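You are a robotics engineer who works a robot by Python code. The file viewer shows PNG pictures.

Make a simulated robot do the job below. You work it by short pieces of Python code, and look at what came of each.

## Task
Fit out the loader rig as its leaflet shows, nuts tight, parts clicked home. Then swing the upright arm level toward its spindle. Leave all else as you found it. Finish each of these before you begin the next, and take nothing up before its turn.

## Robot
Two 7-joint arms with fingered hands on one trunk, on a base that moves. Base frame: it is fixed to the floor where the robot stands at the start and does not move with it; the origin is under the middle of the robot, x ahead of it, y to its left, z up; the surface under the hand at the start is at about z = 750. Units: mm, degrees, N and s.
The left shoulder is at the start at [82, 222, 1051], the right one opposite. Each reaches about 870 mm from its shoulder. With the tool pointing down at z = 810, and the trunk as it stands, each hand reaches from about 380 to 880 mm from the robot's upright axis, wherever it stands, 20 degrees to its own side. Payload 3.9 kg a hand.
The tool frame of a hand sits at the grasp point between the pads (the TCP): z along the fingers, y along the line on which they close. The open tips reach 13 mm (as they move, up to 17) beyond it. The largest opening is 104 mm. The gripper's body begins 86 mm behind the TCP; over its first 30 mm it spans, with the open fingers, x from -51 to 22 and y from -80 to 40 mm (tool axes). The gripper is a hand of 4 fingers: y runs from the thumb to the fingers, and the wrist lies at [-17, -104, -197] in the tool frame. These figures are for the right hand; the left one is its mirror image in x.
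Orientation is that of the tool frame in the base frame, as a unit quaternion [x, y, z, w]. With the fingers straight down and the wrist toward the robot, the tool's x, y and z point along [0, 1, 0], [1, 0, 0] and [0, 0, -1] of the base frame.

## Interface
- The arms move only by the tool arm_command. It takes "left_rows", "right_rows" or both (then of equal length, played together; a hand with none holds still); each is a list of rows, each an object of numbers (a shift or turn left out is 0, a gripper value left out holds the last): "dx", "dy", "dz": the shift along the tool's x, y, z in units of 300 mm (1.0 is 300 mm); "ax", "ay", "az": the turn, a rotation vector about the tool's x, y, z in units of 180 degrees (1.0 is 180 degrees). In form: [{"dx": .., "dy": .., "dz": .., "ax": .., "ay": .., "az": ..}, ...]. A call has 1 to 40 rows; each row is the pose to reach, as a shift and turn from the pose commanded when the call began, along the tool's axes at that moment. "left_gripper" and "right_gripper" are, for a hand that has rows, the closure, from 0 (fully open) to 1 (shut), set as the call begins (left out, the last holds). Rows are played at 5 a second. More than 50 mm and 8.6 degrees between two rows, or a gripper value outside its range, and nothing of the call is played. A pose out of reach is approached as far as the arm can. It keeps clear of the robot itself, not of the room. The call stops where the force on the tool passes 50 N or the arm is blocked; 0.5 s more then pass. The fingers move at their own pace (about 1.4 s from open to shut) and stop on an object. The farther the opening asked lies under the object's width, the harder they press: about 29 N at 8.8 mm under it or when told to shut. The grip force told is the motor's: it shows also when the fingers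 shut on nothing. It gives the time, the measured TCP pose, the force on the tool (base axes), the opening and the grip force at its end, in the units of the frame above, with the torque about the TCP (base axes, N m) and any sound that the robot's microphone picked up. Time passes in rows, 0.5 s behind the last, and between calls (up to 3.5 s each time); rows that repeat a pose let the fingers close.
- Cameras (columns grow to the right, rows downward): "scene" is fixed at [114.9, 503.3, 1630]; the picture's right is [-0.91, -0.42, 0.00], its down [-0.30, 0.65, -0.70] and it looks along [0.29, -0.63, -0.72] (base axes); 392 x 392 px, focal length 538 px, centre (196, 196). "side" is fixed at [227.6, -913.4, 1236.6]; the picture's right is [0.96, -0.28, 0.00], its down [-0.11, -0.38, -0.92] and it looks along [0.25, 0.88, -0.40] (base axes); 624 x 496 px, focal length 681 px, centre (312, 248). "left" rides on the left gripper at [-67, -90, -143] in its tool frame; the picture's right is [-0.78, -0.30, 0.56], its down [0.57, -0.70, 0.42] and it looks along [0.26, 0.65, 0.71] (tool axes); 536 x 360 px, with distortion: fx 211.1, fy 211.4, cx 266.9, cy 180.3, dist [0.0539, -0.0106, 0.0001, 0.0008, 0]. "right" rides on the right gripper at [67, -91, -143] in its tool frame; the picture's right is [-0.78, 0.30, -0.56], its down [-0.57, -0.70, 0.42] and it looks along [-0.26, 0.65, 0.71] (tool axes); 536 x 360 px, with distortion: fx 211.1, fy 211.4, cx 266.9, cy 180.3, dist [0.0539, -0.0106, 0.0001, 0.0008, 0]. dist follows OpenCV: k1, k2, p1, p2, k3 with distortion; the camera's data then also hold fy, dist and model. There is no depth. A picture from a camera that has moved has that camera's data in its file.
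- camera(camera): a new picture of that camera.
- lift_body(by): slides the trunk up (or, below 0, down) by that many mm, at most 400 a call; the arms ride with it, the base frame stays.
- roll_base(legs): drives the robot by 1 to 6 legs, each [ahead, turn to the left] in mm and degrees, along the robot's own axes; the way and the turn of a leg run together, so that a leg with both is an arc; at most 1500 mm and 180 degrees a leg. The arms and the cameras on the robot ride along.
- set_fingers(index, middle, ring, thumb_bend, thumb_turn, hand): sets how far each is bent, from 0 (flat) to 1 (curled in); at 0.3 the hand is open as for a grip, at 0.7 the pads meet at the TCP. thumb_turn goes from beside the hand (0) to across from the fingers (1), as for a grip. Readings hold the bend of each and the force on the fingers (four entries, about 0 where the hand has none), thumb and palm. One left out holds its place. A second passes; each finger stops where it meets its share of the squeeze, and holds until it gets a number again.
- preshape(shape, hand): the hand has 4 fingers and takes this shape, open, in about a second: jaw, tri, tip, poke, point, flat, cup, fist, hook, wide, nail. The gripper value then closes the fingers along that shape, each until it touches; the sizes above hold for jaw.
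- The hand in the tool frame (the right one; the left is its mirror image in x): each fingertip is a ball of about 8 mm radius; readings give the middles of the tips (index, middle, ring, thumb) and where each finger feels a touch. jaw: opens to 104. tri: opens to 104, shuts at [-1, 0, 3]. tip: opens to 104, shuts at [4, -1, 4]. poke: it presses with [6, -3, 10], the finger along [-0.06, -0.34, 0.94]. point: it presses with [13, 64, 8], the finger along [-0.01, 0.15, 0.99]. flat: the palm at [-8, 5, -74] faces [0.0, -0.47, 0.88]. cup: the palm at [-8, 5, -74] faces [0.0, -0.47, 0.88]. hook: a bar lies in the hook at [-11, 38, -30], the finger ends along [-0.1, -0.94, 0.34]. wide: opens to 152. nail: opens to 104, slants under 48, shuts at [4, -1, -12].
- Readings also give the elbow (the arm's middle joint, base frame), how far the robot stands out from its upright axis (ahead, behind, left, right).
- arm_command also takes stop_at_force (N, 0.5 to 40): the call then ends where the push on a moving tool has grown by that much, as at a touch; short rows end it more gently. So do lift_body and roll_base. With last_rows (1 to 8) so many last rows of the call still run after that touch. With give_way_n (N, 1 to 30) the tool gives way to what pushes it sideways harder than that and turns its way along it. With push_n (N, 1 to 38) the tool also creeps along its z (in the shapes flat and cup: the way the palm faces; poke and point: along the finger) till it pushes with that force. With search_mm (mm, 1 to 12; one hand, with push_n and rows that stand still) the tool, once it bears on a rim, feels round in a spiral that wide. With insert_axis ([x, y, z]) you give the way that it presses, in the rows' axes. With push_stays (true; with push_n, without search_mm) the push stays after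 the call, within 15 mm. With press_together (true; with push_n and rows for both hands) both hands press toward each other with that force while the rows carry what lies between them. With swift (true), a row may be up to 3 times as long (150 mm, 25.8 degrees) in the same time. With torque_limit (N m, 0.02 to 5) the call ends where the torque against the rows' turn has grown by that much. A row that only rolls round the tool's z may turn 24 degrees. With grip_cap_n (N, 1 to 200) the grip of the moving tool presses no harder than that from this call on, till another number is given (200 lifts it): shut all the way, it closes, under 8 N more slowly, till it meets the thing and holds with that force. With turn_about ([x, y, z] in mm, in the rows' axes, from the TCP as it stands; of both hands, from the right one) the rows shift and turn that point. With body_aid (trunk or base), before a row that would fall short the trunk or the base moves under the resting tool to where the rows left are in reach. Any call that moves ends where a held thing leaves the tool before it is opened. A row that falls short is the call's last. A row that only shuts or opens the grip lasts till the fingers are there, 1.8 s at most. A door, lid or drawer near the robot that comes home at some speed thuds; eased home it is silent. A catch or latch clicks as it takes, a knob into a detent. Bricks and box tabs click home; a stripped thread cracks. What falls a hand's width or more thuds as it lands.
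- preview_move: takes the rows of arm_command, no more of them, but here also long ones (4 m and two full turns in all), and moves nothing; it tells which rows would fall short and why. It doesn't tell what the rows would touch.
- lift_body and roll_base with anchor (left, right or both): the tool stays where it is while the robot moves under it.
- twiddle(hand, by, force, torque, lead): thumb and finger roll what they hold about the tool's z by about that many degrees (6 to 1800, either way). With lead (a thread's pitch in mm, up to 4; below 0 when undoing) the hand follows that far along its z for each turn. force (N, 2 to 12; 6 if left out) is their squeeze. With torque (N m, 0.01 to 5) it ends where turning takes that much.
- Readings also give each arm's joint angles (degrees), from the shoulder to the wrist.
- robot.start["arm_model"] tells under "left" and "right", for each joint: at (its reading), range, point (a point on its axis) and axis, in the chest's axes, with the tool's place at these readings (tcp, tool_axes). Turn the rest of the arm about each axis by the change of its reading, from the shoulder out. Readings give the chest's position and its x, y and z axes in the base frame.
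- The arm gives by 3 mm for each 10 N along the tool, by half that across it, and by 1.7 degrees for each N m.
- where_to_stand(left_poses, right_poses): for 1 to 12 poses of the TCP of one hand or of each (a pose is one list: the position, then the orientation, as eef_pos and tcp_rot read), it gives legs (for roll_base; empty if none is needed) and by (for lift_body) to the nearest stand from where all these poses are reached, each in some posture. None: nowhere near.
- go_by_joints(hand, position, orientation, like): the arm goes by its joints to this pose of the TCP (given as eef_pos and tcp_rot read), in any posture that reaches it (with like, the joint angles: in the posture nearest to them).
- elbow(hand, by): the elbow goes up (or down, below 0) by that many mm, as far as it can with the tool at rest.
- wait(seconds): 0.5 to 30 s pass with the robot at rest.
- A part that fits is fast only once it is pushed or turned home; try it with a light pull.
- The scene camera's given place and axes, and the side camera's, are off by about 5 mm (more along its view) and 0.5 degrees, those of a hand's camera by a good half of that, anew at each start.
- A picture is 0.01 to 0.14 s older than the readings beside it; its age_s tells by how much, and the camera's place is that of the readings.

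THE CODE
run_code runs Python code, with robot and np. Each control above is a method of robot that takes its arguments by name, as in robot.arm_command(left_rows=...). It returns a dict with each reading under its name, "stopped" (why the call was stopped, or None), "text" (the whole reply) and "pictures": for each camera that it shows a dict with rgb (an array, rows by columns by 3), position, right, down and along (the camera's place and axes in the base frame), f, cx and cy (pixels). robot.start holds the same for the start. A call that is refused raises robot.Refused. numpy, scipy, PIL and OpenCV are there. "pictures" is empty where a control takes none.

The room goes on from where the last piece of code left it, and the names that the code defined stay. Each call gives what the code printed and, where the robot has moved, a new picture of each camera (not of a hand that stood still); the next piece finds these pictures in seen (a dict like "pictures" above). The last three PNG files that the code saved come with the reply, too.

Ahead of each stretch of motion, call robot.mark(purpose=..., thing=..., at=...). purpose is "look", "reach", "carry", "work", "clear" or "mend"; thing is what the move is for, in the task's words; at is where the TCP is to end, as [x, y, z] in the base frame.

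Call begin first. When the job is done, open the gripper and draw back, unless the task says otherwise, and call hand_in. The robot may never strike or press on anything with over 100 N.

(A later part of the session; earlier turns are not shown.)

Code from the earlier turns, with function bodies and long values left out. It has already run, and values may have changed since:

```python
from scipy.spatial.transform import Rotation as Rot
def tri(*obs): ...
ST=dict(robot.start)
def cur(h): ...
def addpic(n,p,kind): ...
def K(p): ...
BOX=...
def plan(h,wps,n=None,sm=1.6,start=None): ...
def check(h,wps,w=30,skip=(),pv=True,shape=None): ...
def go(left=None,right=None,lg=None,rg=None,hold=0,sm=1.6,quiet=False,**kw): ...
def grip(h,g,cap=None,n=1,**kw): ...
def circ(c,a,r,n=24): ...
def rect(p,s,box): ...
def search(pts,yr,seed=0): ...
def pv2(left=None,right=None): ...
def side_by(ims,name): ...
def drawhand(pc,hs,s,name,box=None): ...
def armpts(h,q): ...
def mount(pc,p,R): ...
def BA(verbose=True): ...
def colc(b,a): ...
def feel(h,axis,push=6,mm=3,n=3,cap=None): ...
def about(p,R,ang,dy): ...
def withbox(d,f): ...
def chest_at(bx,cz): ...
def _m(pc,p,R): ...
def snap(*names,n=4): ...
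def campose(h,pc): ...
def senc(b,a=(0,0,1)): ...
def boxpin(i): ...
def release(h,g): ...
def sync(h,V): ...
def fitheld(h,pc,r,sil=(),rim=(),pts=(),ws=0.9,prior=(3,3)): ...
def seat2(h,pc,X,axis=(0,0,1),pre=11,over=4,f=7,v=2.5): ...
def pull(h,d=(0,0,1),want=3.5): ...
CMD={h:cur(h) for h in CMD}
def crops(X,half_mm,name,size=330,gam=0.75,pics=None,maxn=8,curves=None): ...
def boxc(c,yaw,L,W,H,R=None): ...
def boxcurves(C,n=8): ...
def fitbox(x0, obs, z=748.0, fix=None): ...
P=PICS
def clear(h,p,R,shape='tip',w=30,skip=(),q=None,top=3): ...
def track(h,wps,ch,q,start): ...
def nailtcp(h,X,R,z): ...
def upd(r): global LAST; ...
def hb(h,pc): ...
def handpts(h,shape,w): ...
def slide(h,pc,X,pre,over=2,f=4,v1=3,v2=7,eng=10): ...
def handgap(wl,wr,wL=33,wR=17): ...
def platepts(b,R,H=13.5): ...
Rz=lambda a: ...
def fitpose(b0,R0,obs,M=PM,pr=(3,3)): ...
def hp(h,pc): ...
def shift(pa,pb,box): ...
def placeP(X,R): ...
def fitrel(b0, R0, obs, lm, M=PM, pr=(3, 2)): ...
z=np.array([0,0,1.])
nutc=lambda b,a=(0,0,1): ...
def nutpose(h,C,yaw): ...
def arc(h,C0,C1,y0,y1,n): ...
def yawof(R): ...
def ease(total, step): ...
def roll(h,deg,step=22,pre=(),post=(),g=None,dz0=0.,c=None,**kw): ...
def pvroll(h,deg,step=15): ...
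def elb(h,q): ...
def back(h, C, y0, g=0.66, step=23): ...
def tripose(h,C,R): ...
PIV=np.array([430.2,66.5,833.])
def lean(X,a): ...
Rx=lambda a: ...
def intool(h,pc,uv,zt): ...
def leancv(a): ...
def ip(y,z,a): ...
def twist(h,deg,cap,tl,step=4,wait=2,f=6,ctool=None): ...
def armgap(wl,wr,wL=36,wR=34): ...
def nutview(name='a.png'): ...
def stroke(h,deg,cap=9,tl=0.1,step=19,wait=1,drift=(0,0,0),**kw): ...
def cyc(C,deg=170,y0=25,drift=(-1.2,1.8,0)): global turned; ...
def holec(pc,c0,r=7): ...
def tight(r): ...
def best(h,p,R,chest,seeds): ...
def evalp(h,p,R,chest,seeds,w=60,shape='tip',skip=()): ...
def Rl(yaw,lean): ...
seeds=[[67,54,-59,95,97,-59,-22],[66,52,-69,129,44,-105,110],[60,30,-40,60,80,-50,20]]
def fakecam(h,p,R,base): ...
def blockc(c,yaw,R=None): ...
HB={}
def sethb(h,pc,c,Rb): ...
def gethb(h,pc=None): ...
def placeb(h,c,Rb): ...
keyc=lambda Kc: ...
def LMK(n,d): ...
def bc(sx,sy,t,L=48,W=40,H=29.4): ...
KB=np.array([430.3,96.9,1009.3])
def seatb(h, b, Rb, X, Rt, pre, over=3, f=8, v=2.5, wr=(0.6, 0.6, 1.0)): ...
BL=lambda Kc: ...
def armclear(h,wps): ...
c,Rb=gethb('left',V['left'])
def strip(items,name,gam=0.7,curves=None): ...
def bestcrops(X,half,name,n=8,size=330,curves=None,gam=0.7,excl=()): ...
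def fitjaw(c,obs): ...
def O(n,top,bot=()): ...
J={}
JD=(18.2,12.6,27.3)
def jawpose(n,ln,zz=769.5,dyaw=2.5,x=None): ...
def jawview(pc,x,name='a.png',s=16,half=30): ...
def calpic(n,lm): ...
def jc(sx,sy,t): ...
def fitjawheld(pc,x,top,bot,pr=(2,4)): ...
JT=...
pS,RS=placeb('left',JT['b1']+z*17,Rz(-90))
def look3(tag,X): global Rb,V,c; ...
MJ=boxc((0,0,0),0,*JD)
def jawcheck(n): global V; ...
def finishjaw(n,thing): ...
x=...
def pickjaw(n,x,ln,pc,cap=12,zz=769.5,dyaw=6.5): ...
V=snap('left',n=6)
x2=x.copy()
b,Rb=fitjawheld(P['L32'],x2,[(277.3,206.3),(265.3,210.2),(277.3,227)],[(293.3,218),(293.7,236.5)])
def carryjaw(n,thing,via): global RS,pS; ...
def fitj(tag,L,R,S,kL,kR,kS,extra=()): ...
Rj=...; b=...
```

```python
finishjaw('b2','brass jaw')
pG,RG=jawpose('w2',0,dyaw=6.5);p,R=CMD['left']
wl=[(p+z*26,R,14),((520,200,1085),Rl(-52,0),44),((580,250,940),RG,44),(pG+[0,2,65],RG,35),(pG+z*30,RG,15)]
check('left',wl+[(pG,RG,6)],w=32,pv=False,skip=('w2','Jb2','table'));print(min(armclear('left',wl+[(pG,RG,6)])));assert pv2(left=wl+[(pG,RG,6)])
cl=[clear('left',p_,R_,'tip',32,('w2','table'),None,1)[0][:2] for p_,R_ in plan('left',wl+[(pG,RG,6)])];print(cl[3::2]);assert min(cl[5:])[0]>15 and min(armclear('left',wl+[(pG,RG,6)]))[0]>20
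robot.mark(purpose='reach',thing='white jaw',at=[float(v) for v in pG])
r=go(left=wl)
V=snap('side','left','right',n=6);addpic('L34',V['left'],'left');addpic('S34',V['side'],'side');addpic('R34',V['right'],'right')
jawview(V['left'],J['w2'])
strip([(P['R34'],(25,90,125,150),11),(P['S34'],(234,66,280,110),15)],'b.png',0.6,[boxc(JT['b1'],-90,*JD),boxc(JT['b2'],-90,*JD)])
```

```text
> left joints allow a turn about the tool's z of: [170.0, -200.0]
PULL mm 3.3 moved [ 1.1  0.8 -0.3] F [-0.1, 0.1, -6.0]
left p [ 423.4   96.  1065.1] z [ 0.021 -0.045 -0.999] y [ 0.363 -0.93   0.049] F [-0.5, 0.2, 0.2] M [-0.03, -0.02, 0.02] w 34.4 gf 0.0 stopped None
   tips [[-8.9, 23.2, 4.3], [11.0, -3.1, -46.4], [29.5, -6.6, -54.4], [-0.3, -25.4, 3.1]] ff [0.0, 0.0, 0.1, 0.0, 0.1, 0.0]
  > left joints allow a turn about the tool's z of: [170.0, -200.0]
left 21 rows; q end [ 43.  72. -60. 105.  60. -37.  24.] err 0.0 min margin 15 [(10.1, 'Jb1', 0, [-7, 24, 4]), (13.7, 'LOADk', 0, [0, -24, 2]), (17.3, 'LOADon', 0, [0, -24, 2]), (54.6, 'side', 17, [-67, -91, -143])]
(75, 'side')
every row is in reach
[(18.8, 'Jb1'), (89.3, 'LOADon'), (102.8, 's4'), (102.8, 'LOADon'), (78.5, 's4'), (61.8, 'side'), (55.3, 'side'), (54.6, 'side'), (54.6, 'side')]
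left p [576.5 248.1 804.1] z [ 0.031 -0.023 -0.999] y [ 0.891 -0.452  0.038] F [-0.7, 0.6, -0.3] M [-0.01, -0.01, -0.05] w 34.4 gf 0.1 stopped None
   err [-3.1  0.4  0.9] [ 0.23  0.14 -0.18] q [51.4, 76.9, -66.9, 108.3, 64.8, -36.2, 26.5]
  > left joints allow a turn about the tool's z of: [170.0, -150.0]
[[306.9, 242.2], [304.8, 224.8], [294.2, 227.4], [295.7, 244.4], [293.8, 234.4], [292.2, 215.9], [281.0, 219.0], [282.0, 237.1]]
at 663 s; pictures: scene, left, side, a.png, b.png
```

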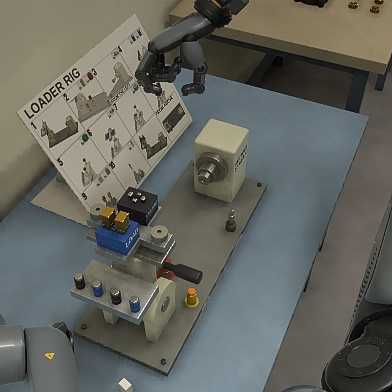

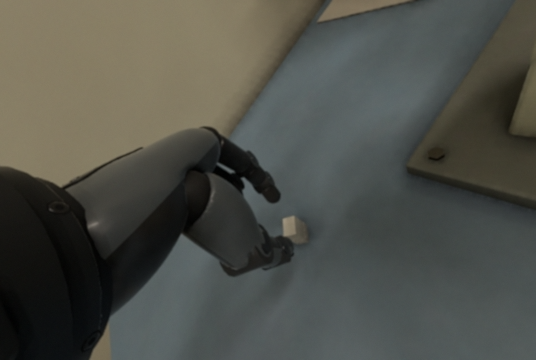

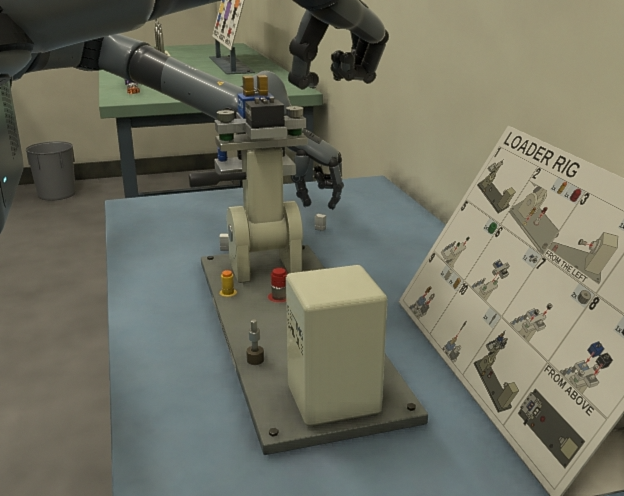

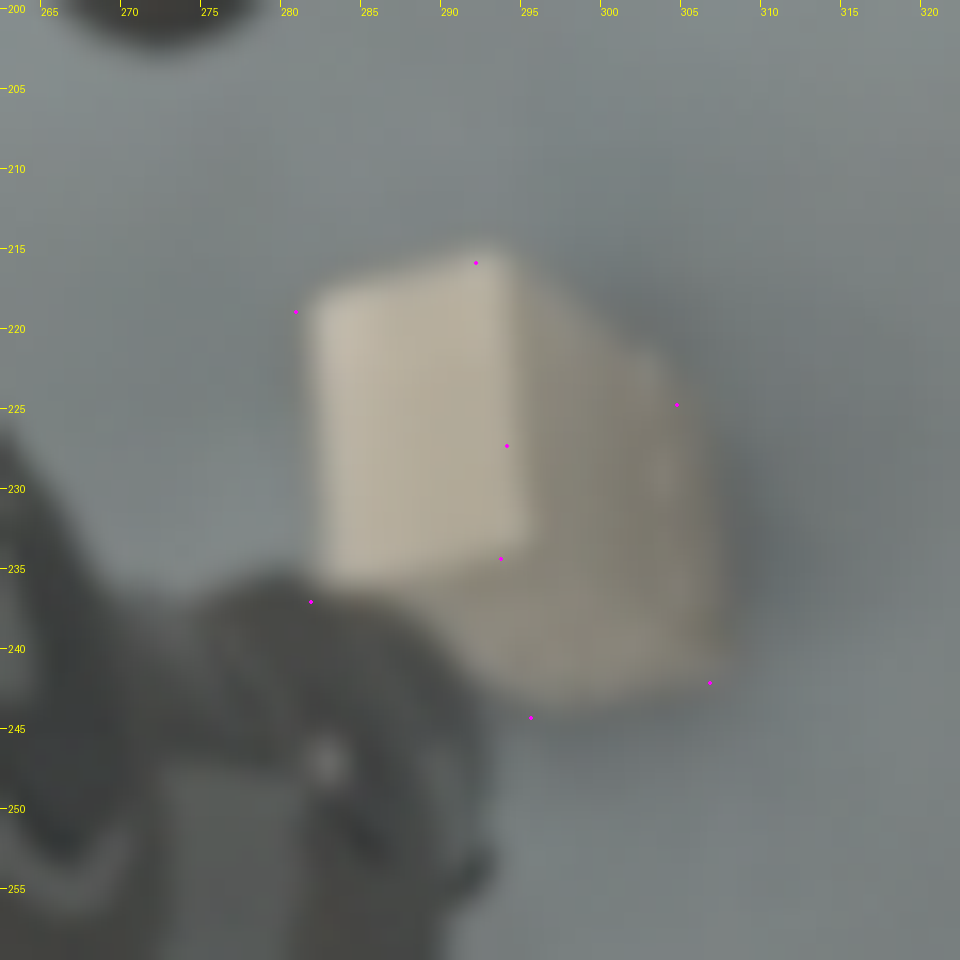

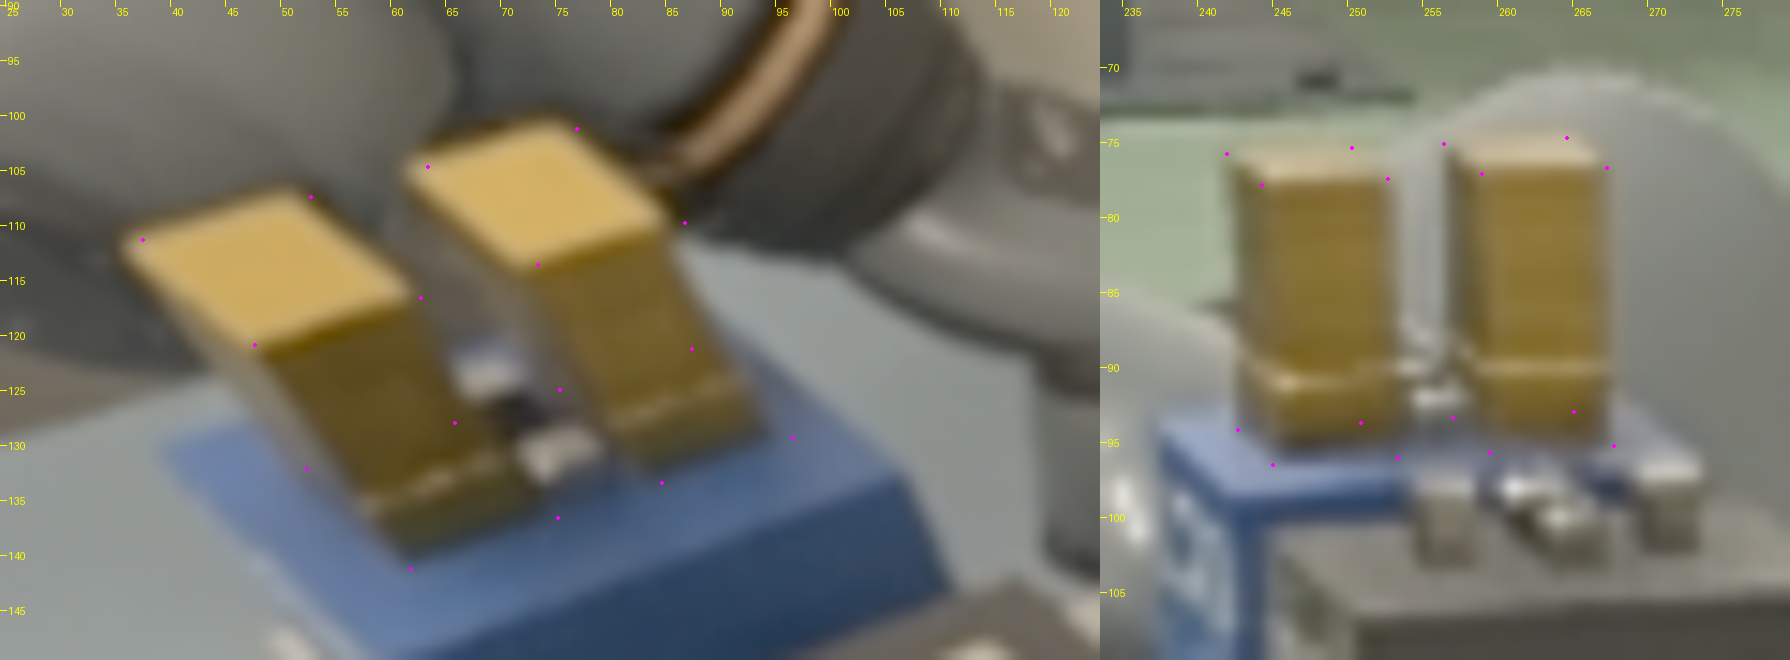

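```python
x=fitbox([*J['w2'][:3],*JD],O('L34',[(293.8,214.6),(281.7,218),(295.7,233.6)],[(306.3,223.7),(308.5,241.7),(297,244.2)]),fix=JD)
robot.mark(purpose='reach',thing='white jaw',at=[579,247,773])
pickjaw('w2',x,0,P['L34'],dyaw=7.5)
V=snap('left',n=6);addpic('L35',V['left'],'left');jawview(V['left'],x)
```

```text
[576.1 243.  -45.1  18.2  12.6  27.3] res [-0.2  0.4  0.6  0.3 -0.2 -0.1 -0.2  0.3 -0.  -0.4  0.2 -0.4  0.2  0.1  0.1]
d [  1.3  -1.  -31.2]
left p [580.3 246.7 773.2] z [ 0.032 -0.025 -0.999] y [ 0.906 -0.422  0.04 ] F [0.0, -0.3, 0.3] M [0.02, -0.02, 0.02] w 34.4 gf 0.0 stopped None
   err [ 0.6 -0.2  0.9] [ 0.09  0.23 -0.04] q [48.5, 73.7, -67.7, 105.6, 58.4, -34.6, 30.7]
  > left joints allow a turn about the tool's z of: [10.0, -160.0]
left p [580.5 246.7 773.5] z [ 0.033 -0.026 -0.999] y [ 0.904 -0.425  0.041] F [-0.6, 0.2, 0.5] M [0.0, 0.01, -0.03] w 14.5 gf 12.7 stopped None
   tips [[-8.3, 11.8, 4.4], [10.7, -3.0, -52.8], [29.9, -7.1, -59.7], [0.9, -16.1, 1.8]] ff [10.6, 0.1, 0.0, 0.0, 10.7, 0.0]
  > left joints allow a turn about the tool's z of: [10.0, -160.0]
[[-5.8, 6.4, 4.1], None, None, [-1.3, -10.2, 2.1]]
[[295.6, 234.9], [294.2, 215.8], [282.6, 218.7], [283.3, 237.4], [279.4, 225.2], [278.9, 204.7], [266.6, 208.3], [266.4, 228.3]]
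at 666 s; pictures: scene, left, side, a.png
```

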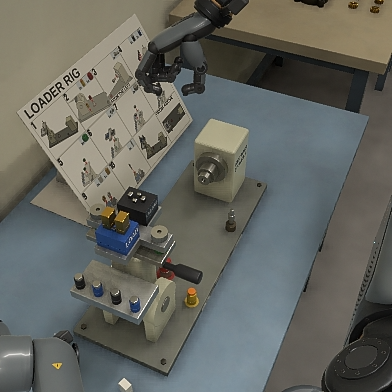

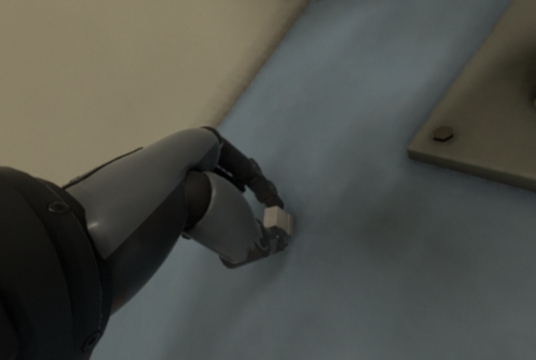

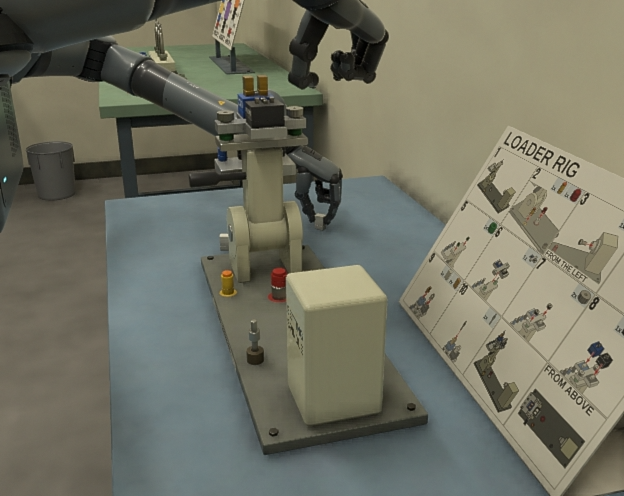

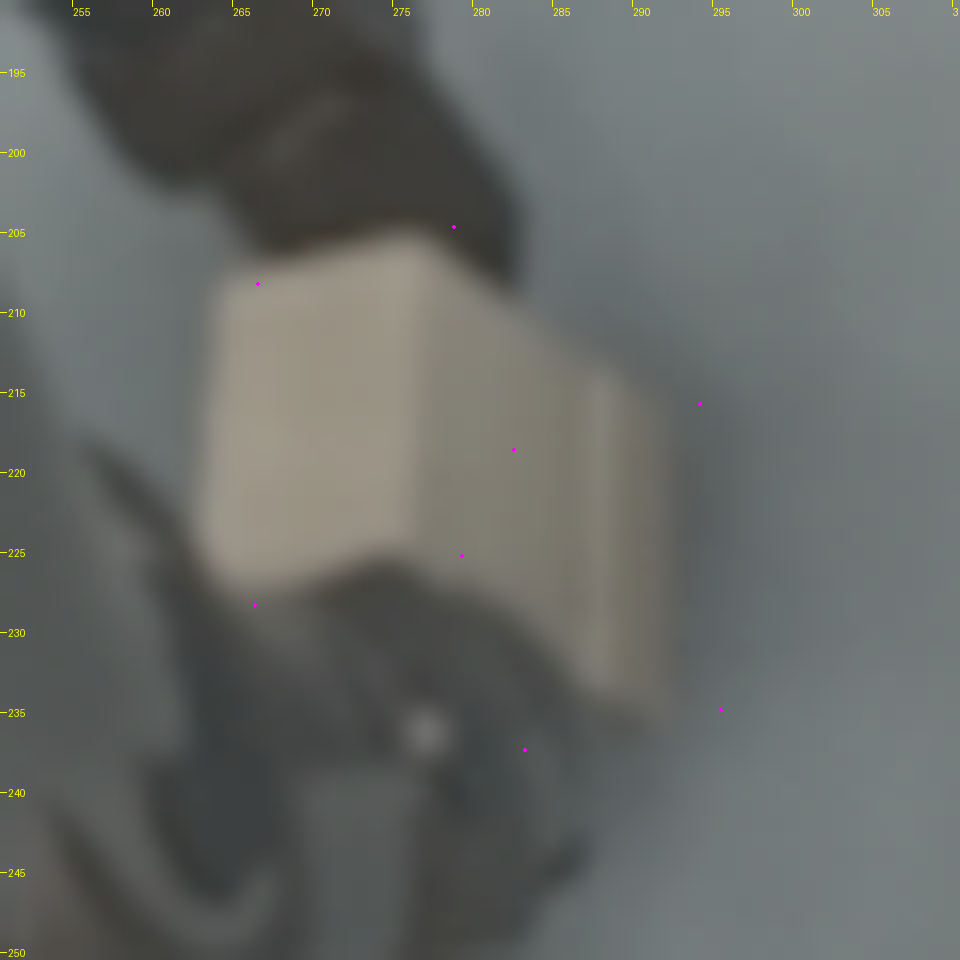

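```python
x2=x.copy();x2[:2]+=Rz(x[2]).apply([0,2,0])[:2]
b,Rb=fitjawheld(P['L35'],x2,[(276.8,204.6),(264,208),(276.2,226)],[(292.3,216),(292.5,235.5)])
carryjaw('w2','white jaw',[((585,250,930),0.15),((530,140,1115),0.8)])
look3('36',JT['w2'])
```

```text
moved [ 0.5  0.1  0.4 -0.  -0.  -2.7] res [-0.2  0.5  0.5  0.  -0.1 -0.2 -0.1  0.1  0.  -0.2]
[ 444.7   37.2 1081. ] -67.09373379110903 [ 0.00764522 -0.04063756 -0.9991447 ]
left 22 rows; q end [ 76.  70. -46. 124. 104. -66.   7.] err 0.0 min margin 20 [(9.5, 'UNk', 21, [0, -23, 2]), (12.1, 'UNon', 21, [0, -23, 2]), (16.9, 'Jb1', 21, [0, -26, -10]), (21.5, 'Jb2', 18, [0, -23, 2])]
127.0 (75, 'side')
every row is in reach
part clearance [(78.0, 'Jb1'), (57.2, 'Jb1'), (35.6, 'Jb1'), (25.4, 'Jb1'), (35.3, 'Jb1'), (28.6, 'UNk'), (19.3, 'UNk'), (12.6, 'UNk'), (10.2, 'UNk')] (10.2, 'UNk')
left p [ 444.9   37.1 1082.3] z [ 0.006 -0.04  -0.999] y [ 0.388 -0.921  0.039] F [0.3, 0.2, -0.3] M [0.04, 0.02, 0.0] w 13.9 gf 12.2 stopped None
   err [ 0.2 -0.1  1.3] [ 0.06  0.09 -0.05] q [82.2, 71.8, -49.6, 122.4, 108.2, -65.3, 6.0]
  > left joints allow a turn about the tool's z of: [170.0, -190.0]
[[-5.8, 6.6, 4.3], None, None, [-1.4, -10.3, 3.2]] [[-8.3, 11.8, 4.4], [11.6, -2.6, -56.9], [29.7, -4.2, -64.9], [0.2, -16.1, 2.5]]
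[ 441.9   36.3 1057.3] [  0.1  -0.1 -90.1]
left [[292.5, 235.3], [292.2, 216.1], [280.7, 218.4], [280.4, 237.1], [276.1, 225.8], [276.6, 205.1], [264.5, 208.0], [263.4, 228.1]] [[293.8, 303.8], [320.0, 304.8], [292.2, 230.2], [313.6, 226.6]]
right [[102.0, 141.5], [112.6, 151.1], [124.9, 145.9], [114.4, 136.7], [91.3, 120.4], [102.9, 130.7], [116.7, 125.8], [105.3, 116.0]] [[83.0, 121.3], [60.1, 128.4], [115.5, 150.2], [93.4, 159.5]]
side [[265.9, 88.6], [268.7, 90.9], [277.4, 90.4], [274.5, 88.1], [265.4, 69.1], [268.2, 71.1], [277.0, 70.7], [274.1, 68.7]] [[262.2, 88.7], [247.8, 89.5], [271.2, 96.4], [256.1, 97.2]]
at 670 s; pictures: scene, left, side, a.png, b.png, c.png
```

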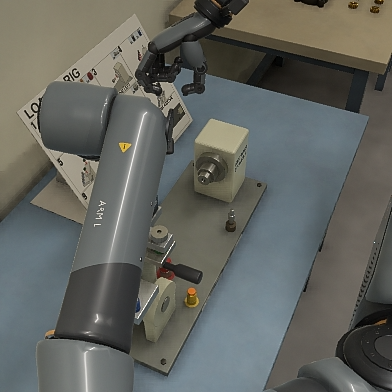

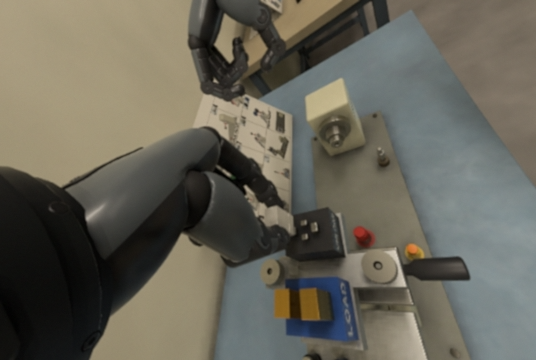

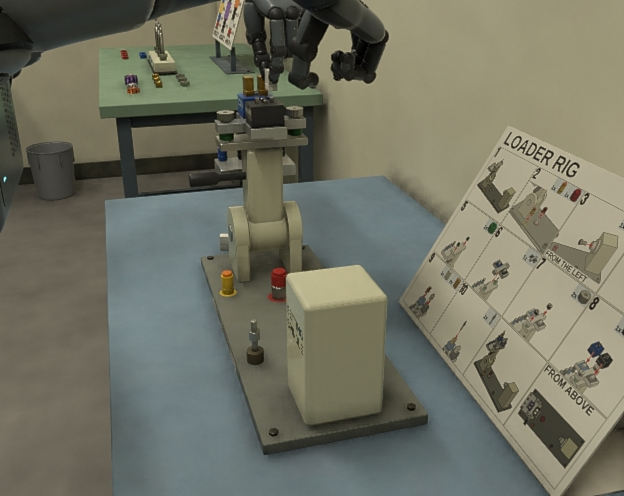

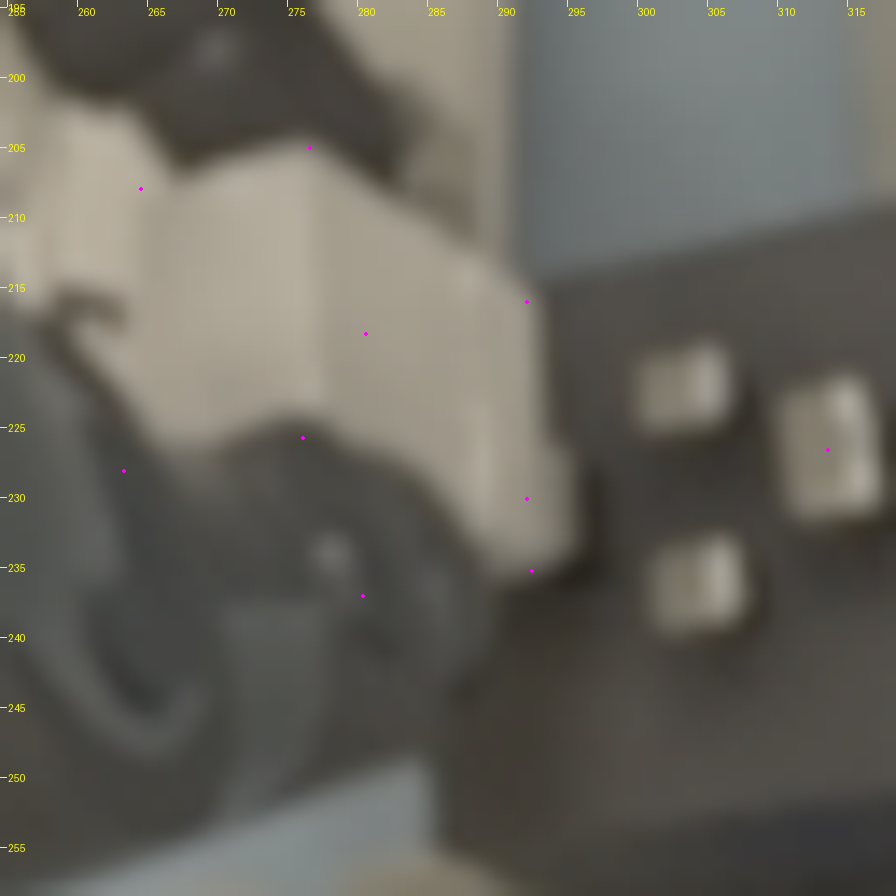

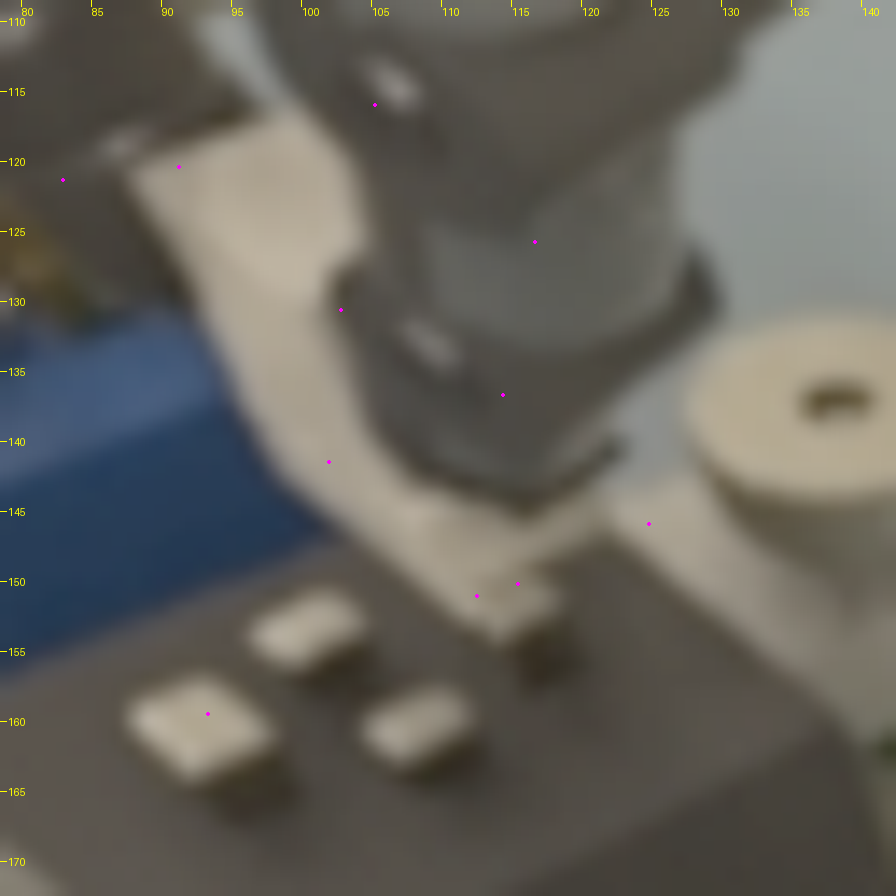

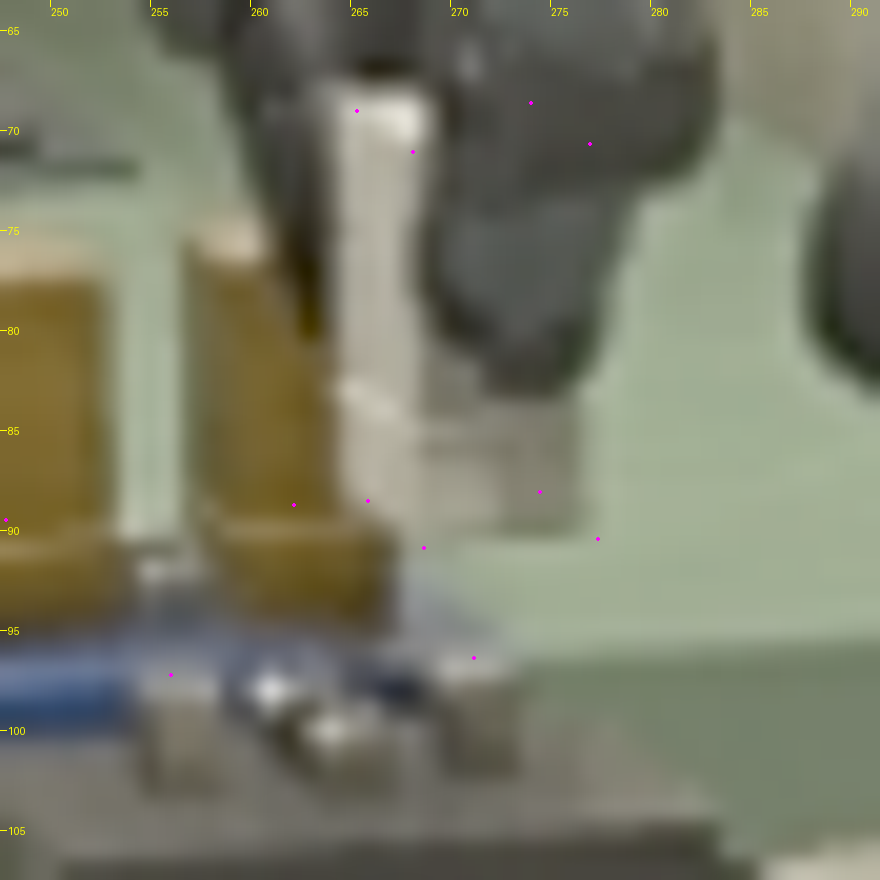

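```python
b,Rj,kk=fitj('36',{5:(276.8,204.3),6:(264.3,208),4:(277,225.3),1:(292.8,215.7),0:(293.2,235.3)},{4:(87.7,120.7),0:(98.3,142.5),1:(110,151.7),2:(122.3,146.5)},{4:(264.2,68),0:(264.7,88),1:(267.6,90.5),2:(276.8,90.2)},
 {'w1':(313.7,226.7),'w2':(292.4,230.2)},{'w1':(92.7,160.5),'w2':(114,151.1)},{'w1':(256.3,97.7),'w2':(271.3,96.8)})
print((b-JT['w2']).round(2))
assert np.hypot(*(b-JT['w2'])[:2])<3 and np.degrees((Rj*Rz(90)).magnitude())<4
robot.mark(purpose='work',thing='white jaw',at=[445,37,1064])
r=seatb('left',b,Rj,JT['w2'],Rz(-90),11,over=5,f=7,v=2.2)
jawcheck('w2')
```

```text
b [ 440.43   36.75 1058.1 ] rpy [ -0.43   0.27 -88.32] sd [0.26 0.32 0.28 0.64 0.55 0.78]
res [[-0.0, 0.3], [0.4, -0.0], [-0.2, -0.1], [-0.2, 0.1], [0.3, -0.3], [0.1, 0.2], [0.2, -0.4], [-0.1, -0.1], [-0.2, -0.2], [0.1, 0.5], [-0.0, 0.0], [0.3, -0.1], [-0.3, -0.3], [-0.0, 0.1], [-0.2, 0.1], [-0.4, 0.1], [0.5, 0.1], [-0.2, -0.1], [-0.0, -0.0]]
[-0.77 -0.15 18.9 ]
shift [  0.8   0.1 -18.9] turn [-0.2 -0.3 -1.7]
  > left joints allow a turn about the tool's z of: [170.0, -190.0]
  > heard: snap
  > stopped in row 11 (left hand): the force on the tool changed by as much as was asked; the commanded pose now lies on the row's line, as far along as the tool got
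left p [ 444.    37.1 1064.7] z [ 0.01  -0.045 -0.999] y [ 0.361 -0.931  0.046] F [0.9, 1.3, 1.7] M [0.01, 0.01, 0.0] w 13.5 gf 11.8 stopped stopped in row 11 (left hand): the force on the tool changed by as much as was asked; the commanded pose now lies on the row's line, as far along as the tool got
down to [-1.4 -0.2  2.1] [[-5.6, 6.9, 3.5], None, None, [-1.2, -9.7, 2.9]] snap
at 673 s; pictures: scene, left, side, a.png
```

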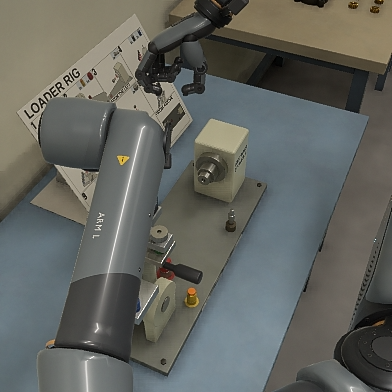

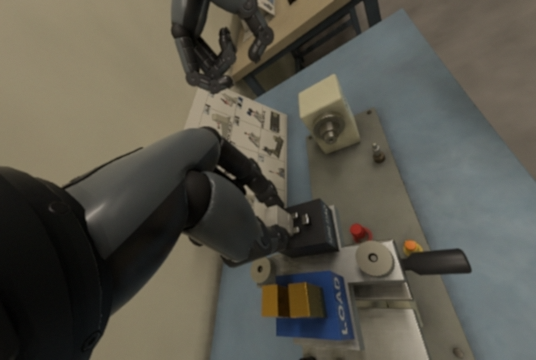

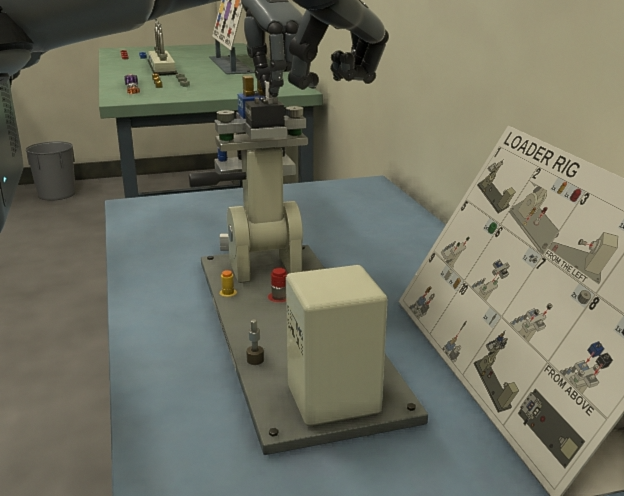

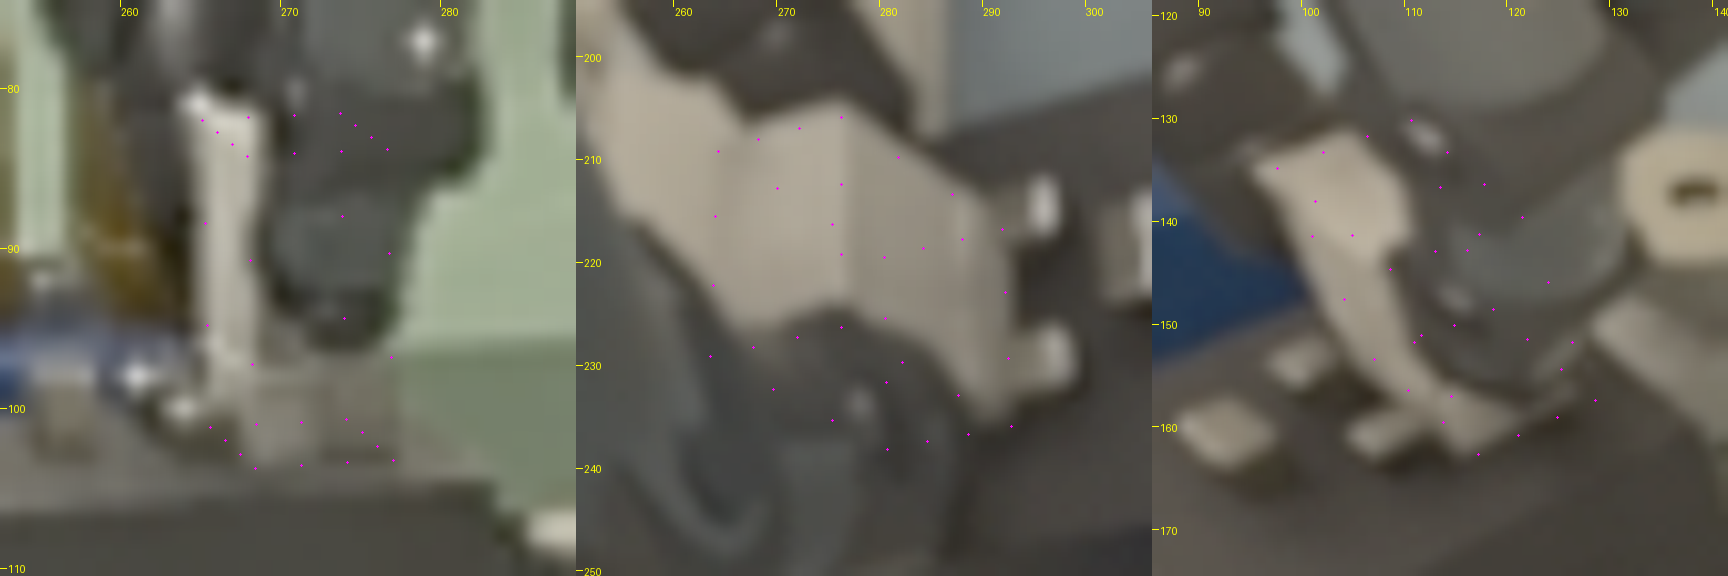

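```python
finishjaw('w2','white jaw')
print(PIV);bestcrops(np.array([350,52,928.]),50,'a.png',size=420)
sr=[[92.2,96.8,-76.8,109.2,-58.7,54.3,-162.5]]
for bx in(-40,-100,-130,-170):
    print(bx,'R hold',evalp('right',*cur('right'),(bx,0,1105),sr),'w1',[evalp('left',*jawpose('w1',ln,dyaw=7.5),(bx,0,1105),seeds)[:3] for ln in(0,-6)])
```

```text
> left joints allow a turn about the tool's z of: [170.0, -190.0]
PULL mm 2.9 moved [0.5 0.6 0.2] F [-1.0, 0.5, -3.9]
left p [ 445.4   36.6 1066.5] z [ 0.01  -0.045 -0.999] y [ 0.361 -0.931  0.046] F [0.2, 0.2, -0.7] M [-0.01, 0.02, 0.04] w 31.2 gf 0.2 stopped None
   tips [[-9.0, 22.9, 4.6], [10.3, -3.8, -47.3], [29.3, -6.2, -55.8], [-0.5, -25.9, 2.8]] ff [0.1, 0.1, 0.0, 0.0, 0.1, 0.1]
  > left joints allow a turn about the tool's z of: [170.0, -190.0]
[430.2  66.5 833. ]
[('L15', np.float64(1.34)), ('L13', np.float64(1.2)), ('R2', np.float64(1.17)), ('L18', np.float64(1.1)), ('L20', np.float64(1.0)), ('L36', np.float64(0.98)), ('RN1', np.float64(0.98)), ('R11', np.float64(0.98))]
-40 R hold (15, 280, 'head', [64, 90, -42, 107, -68, 63, -157]) w1 [(2, 77, 'side'), (3, 88, 'side')]
-100 R hold (10, 281, 'head', [75, 82, -54, 94, -68, 63, -162]) w1 [(12, 80, 'side'), (12, 89, 'side')]
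-130 R hold (7, 276, 'head', [76, 77, -55, 87, -70, 64, -165]) w1 [(17, 80, 'side'), (17, 90, 'side')]
-170 R hold (3, 265, 'head', [76, 68, -52, 76, -74, 68, -169]) w1 [(24, 79, 'side'), (25, 90, 'side')]
at 675 s; pictures: scene, left, side, a.png
```

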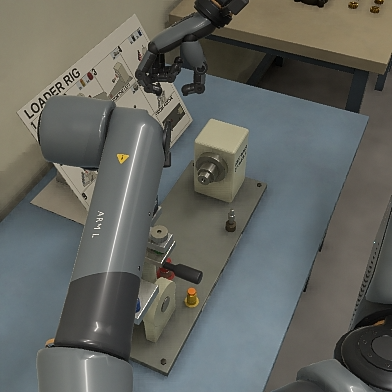

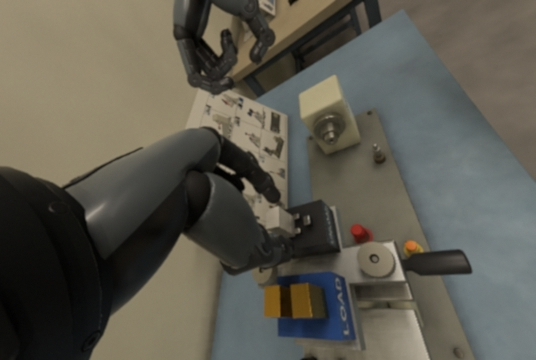

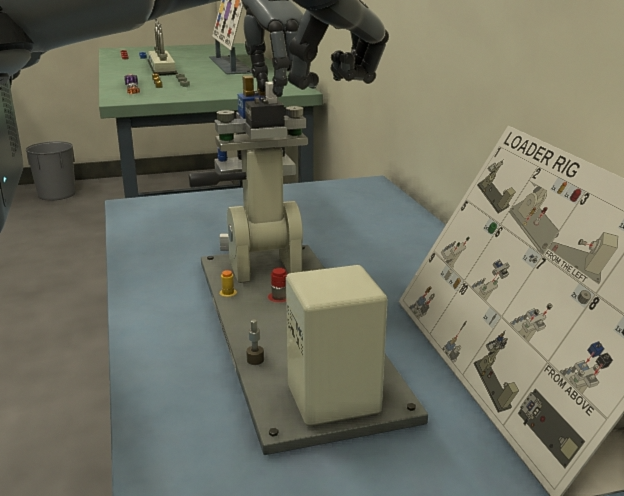

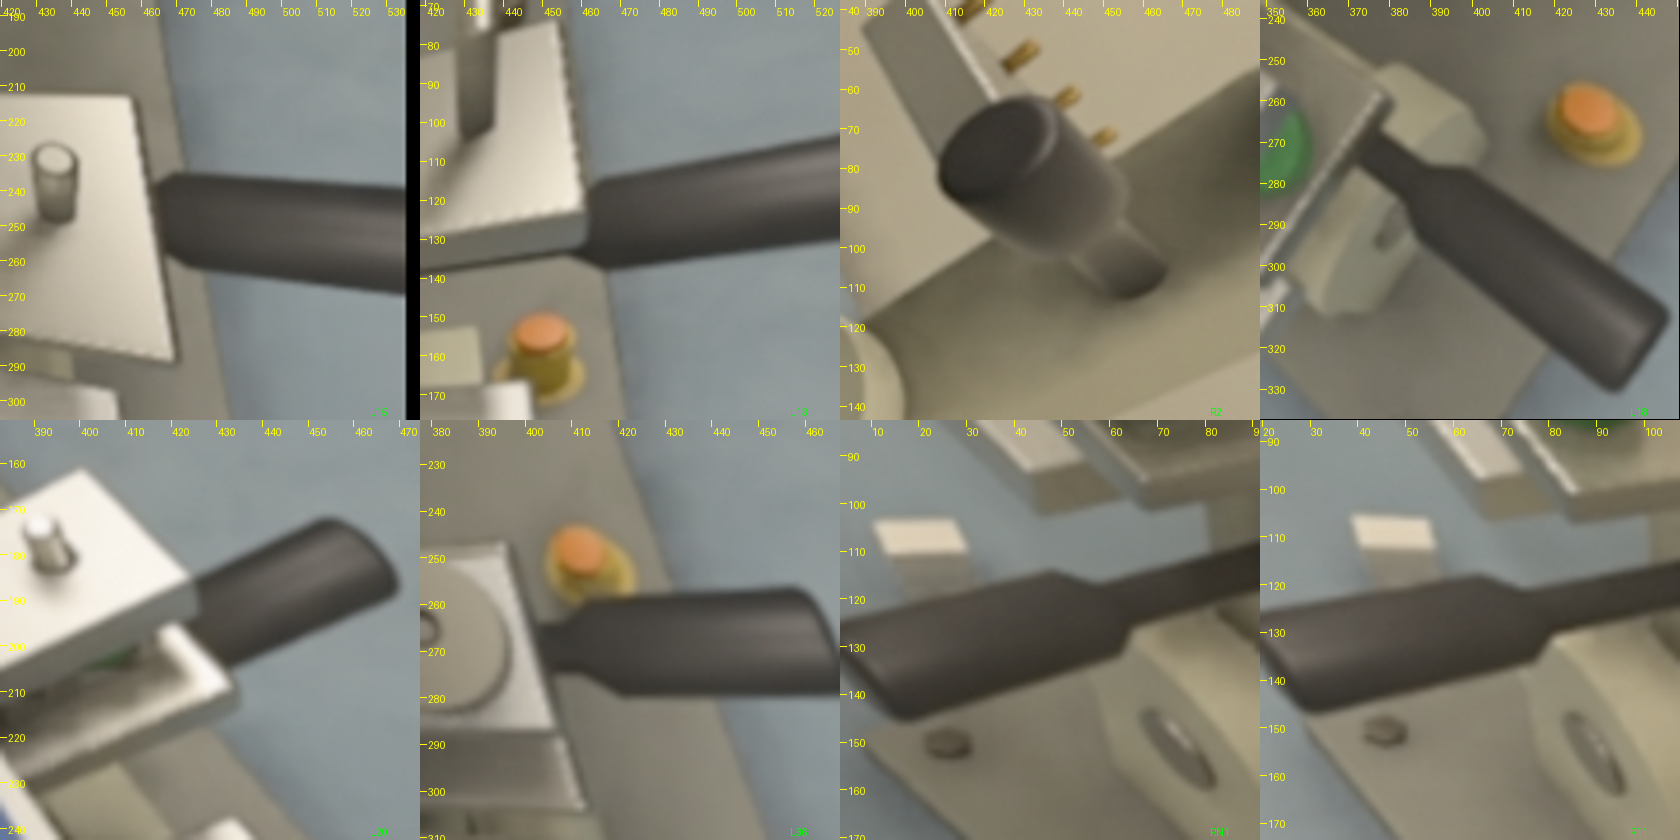

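```python
print(tri((K(P['R2']),421.5,74),(K(P['L18']),441,320),(K(P['S34']),189.3,180.3)))
print(tri((K(P['R2']),456,105),(K(P['RN1']),104,110)))
for n in('R18','L33'):
    pass
HC=np.array([312.,58,928])
def handc(y,zz,x0,x1,r):return [circ(np.array([x_,y,zz]),(1,0,0),r,16) for x_ in(x0,x1)]
X,e=tri((K(P['R2']),421.5,74),(K(P['L18']),441,320),(K(P['S34']),189.3,180.3))
crops(X+[30,0,0],50,'a.png',size=420,pics={n:P[n] for n in('R2','L18','L36','R18','S34','L33','C6','L24')},curves=handc(X[1],X[2],X[0],X[0]+42,9.5)+handc(X[1],X[2],X[0]+50,400,5),gam=0.6)
```

```text
(array([318.2,  54.4, 928.2]), [0.6, 0.3, 0.7])
(array([409.1,  58.1, 927. ]), [2.9, 2.9])
at 675 s; pictures: a.png
```

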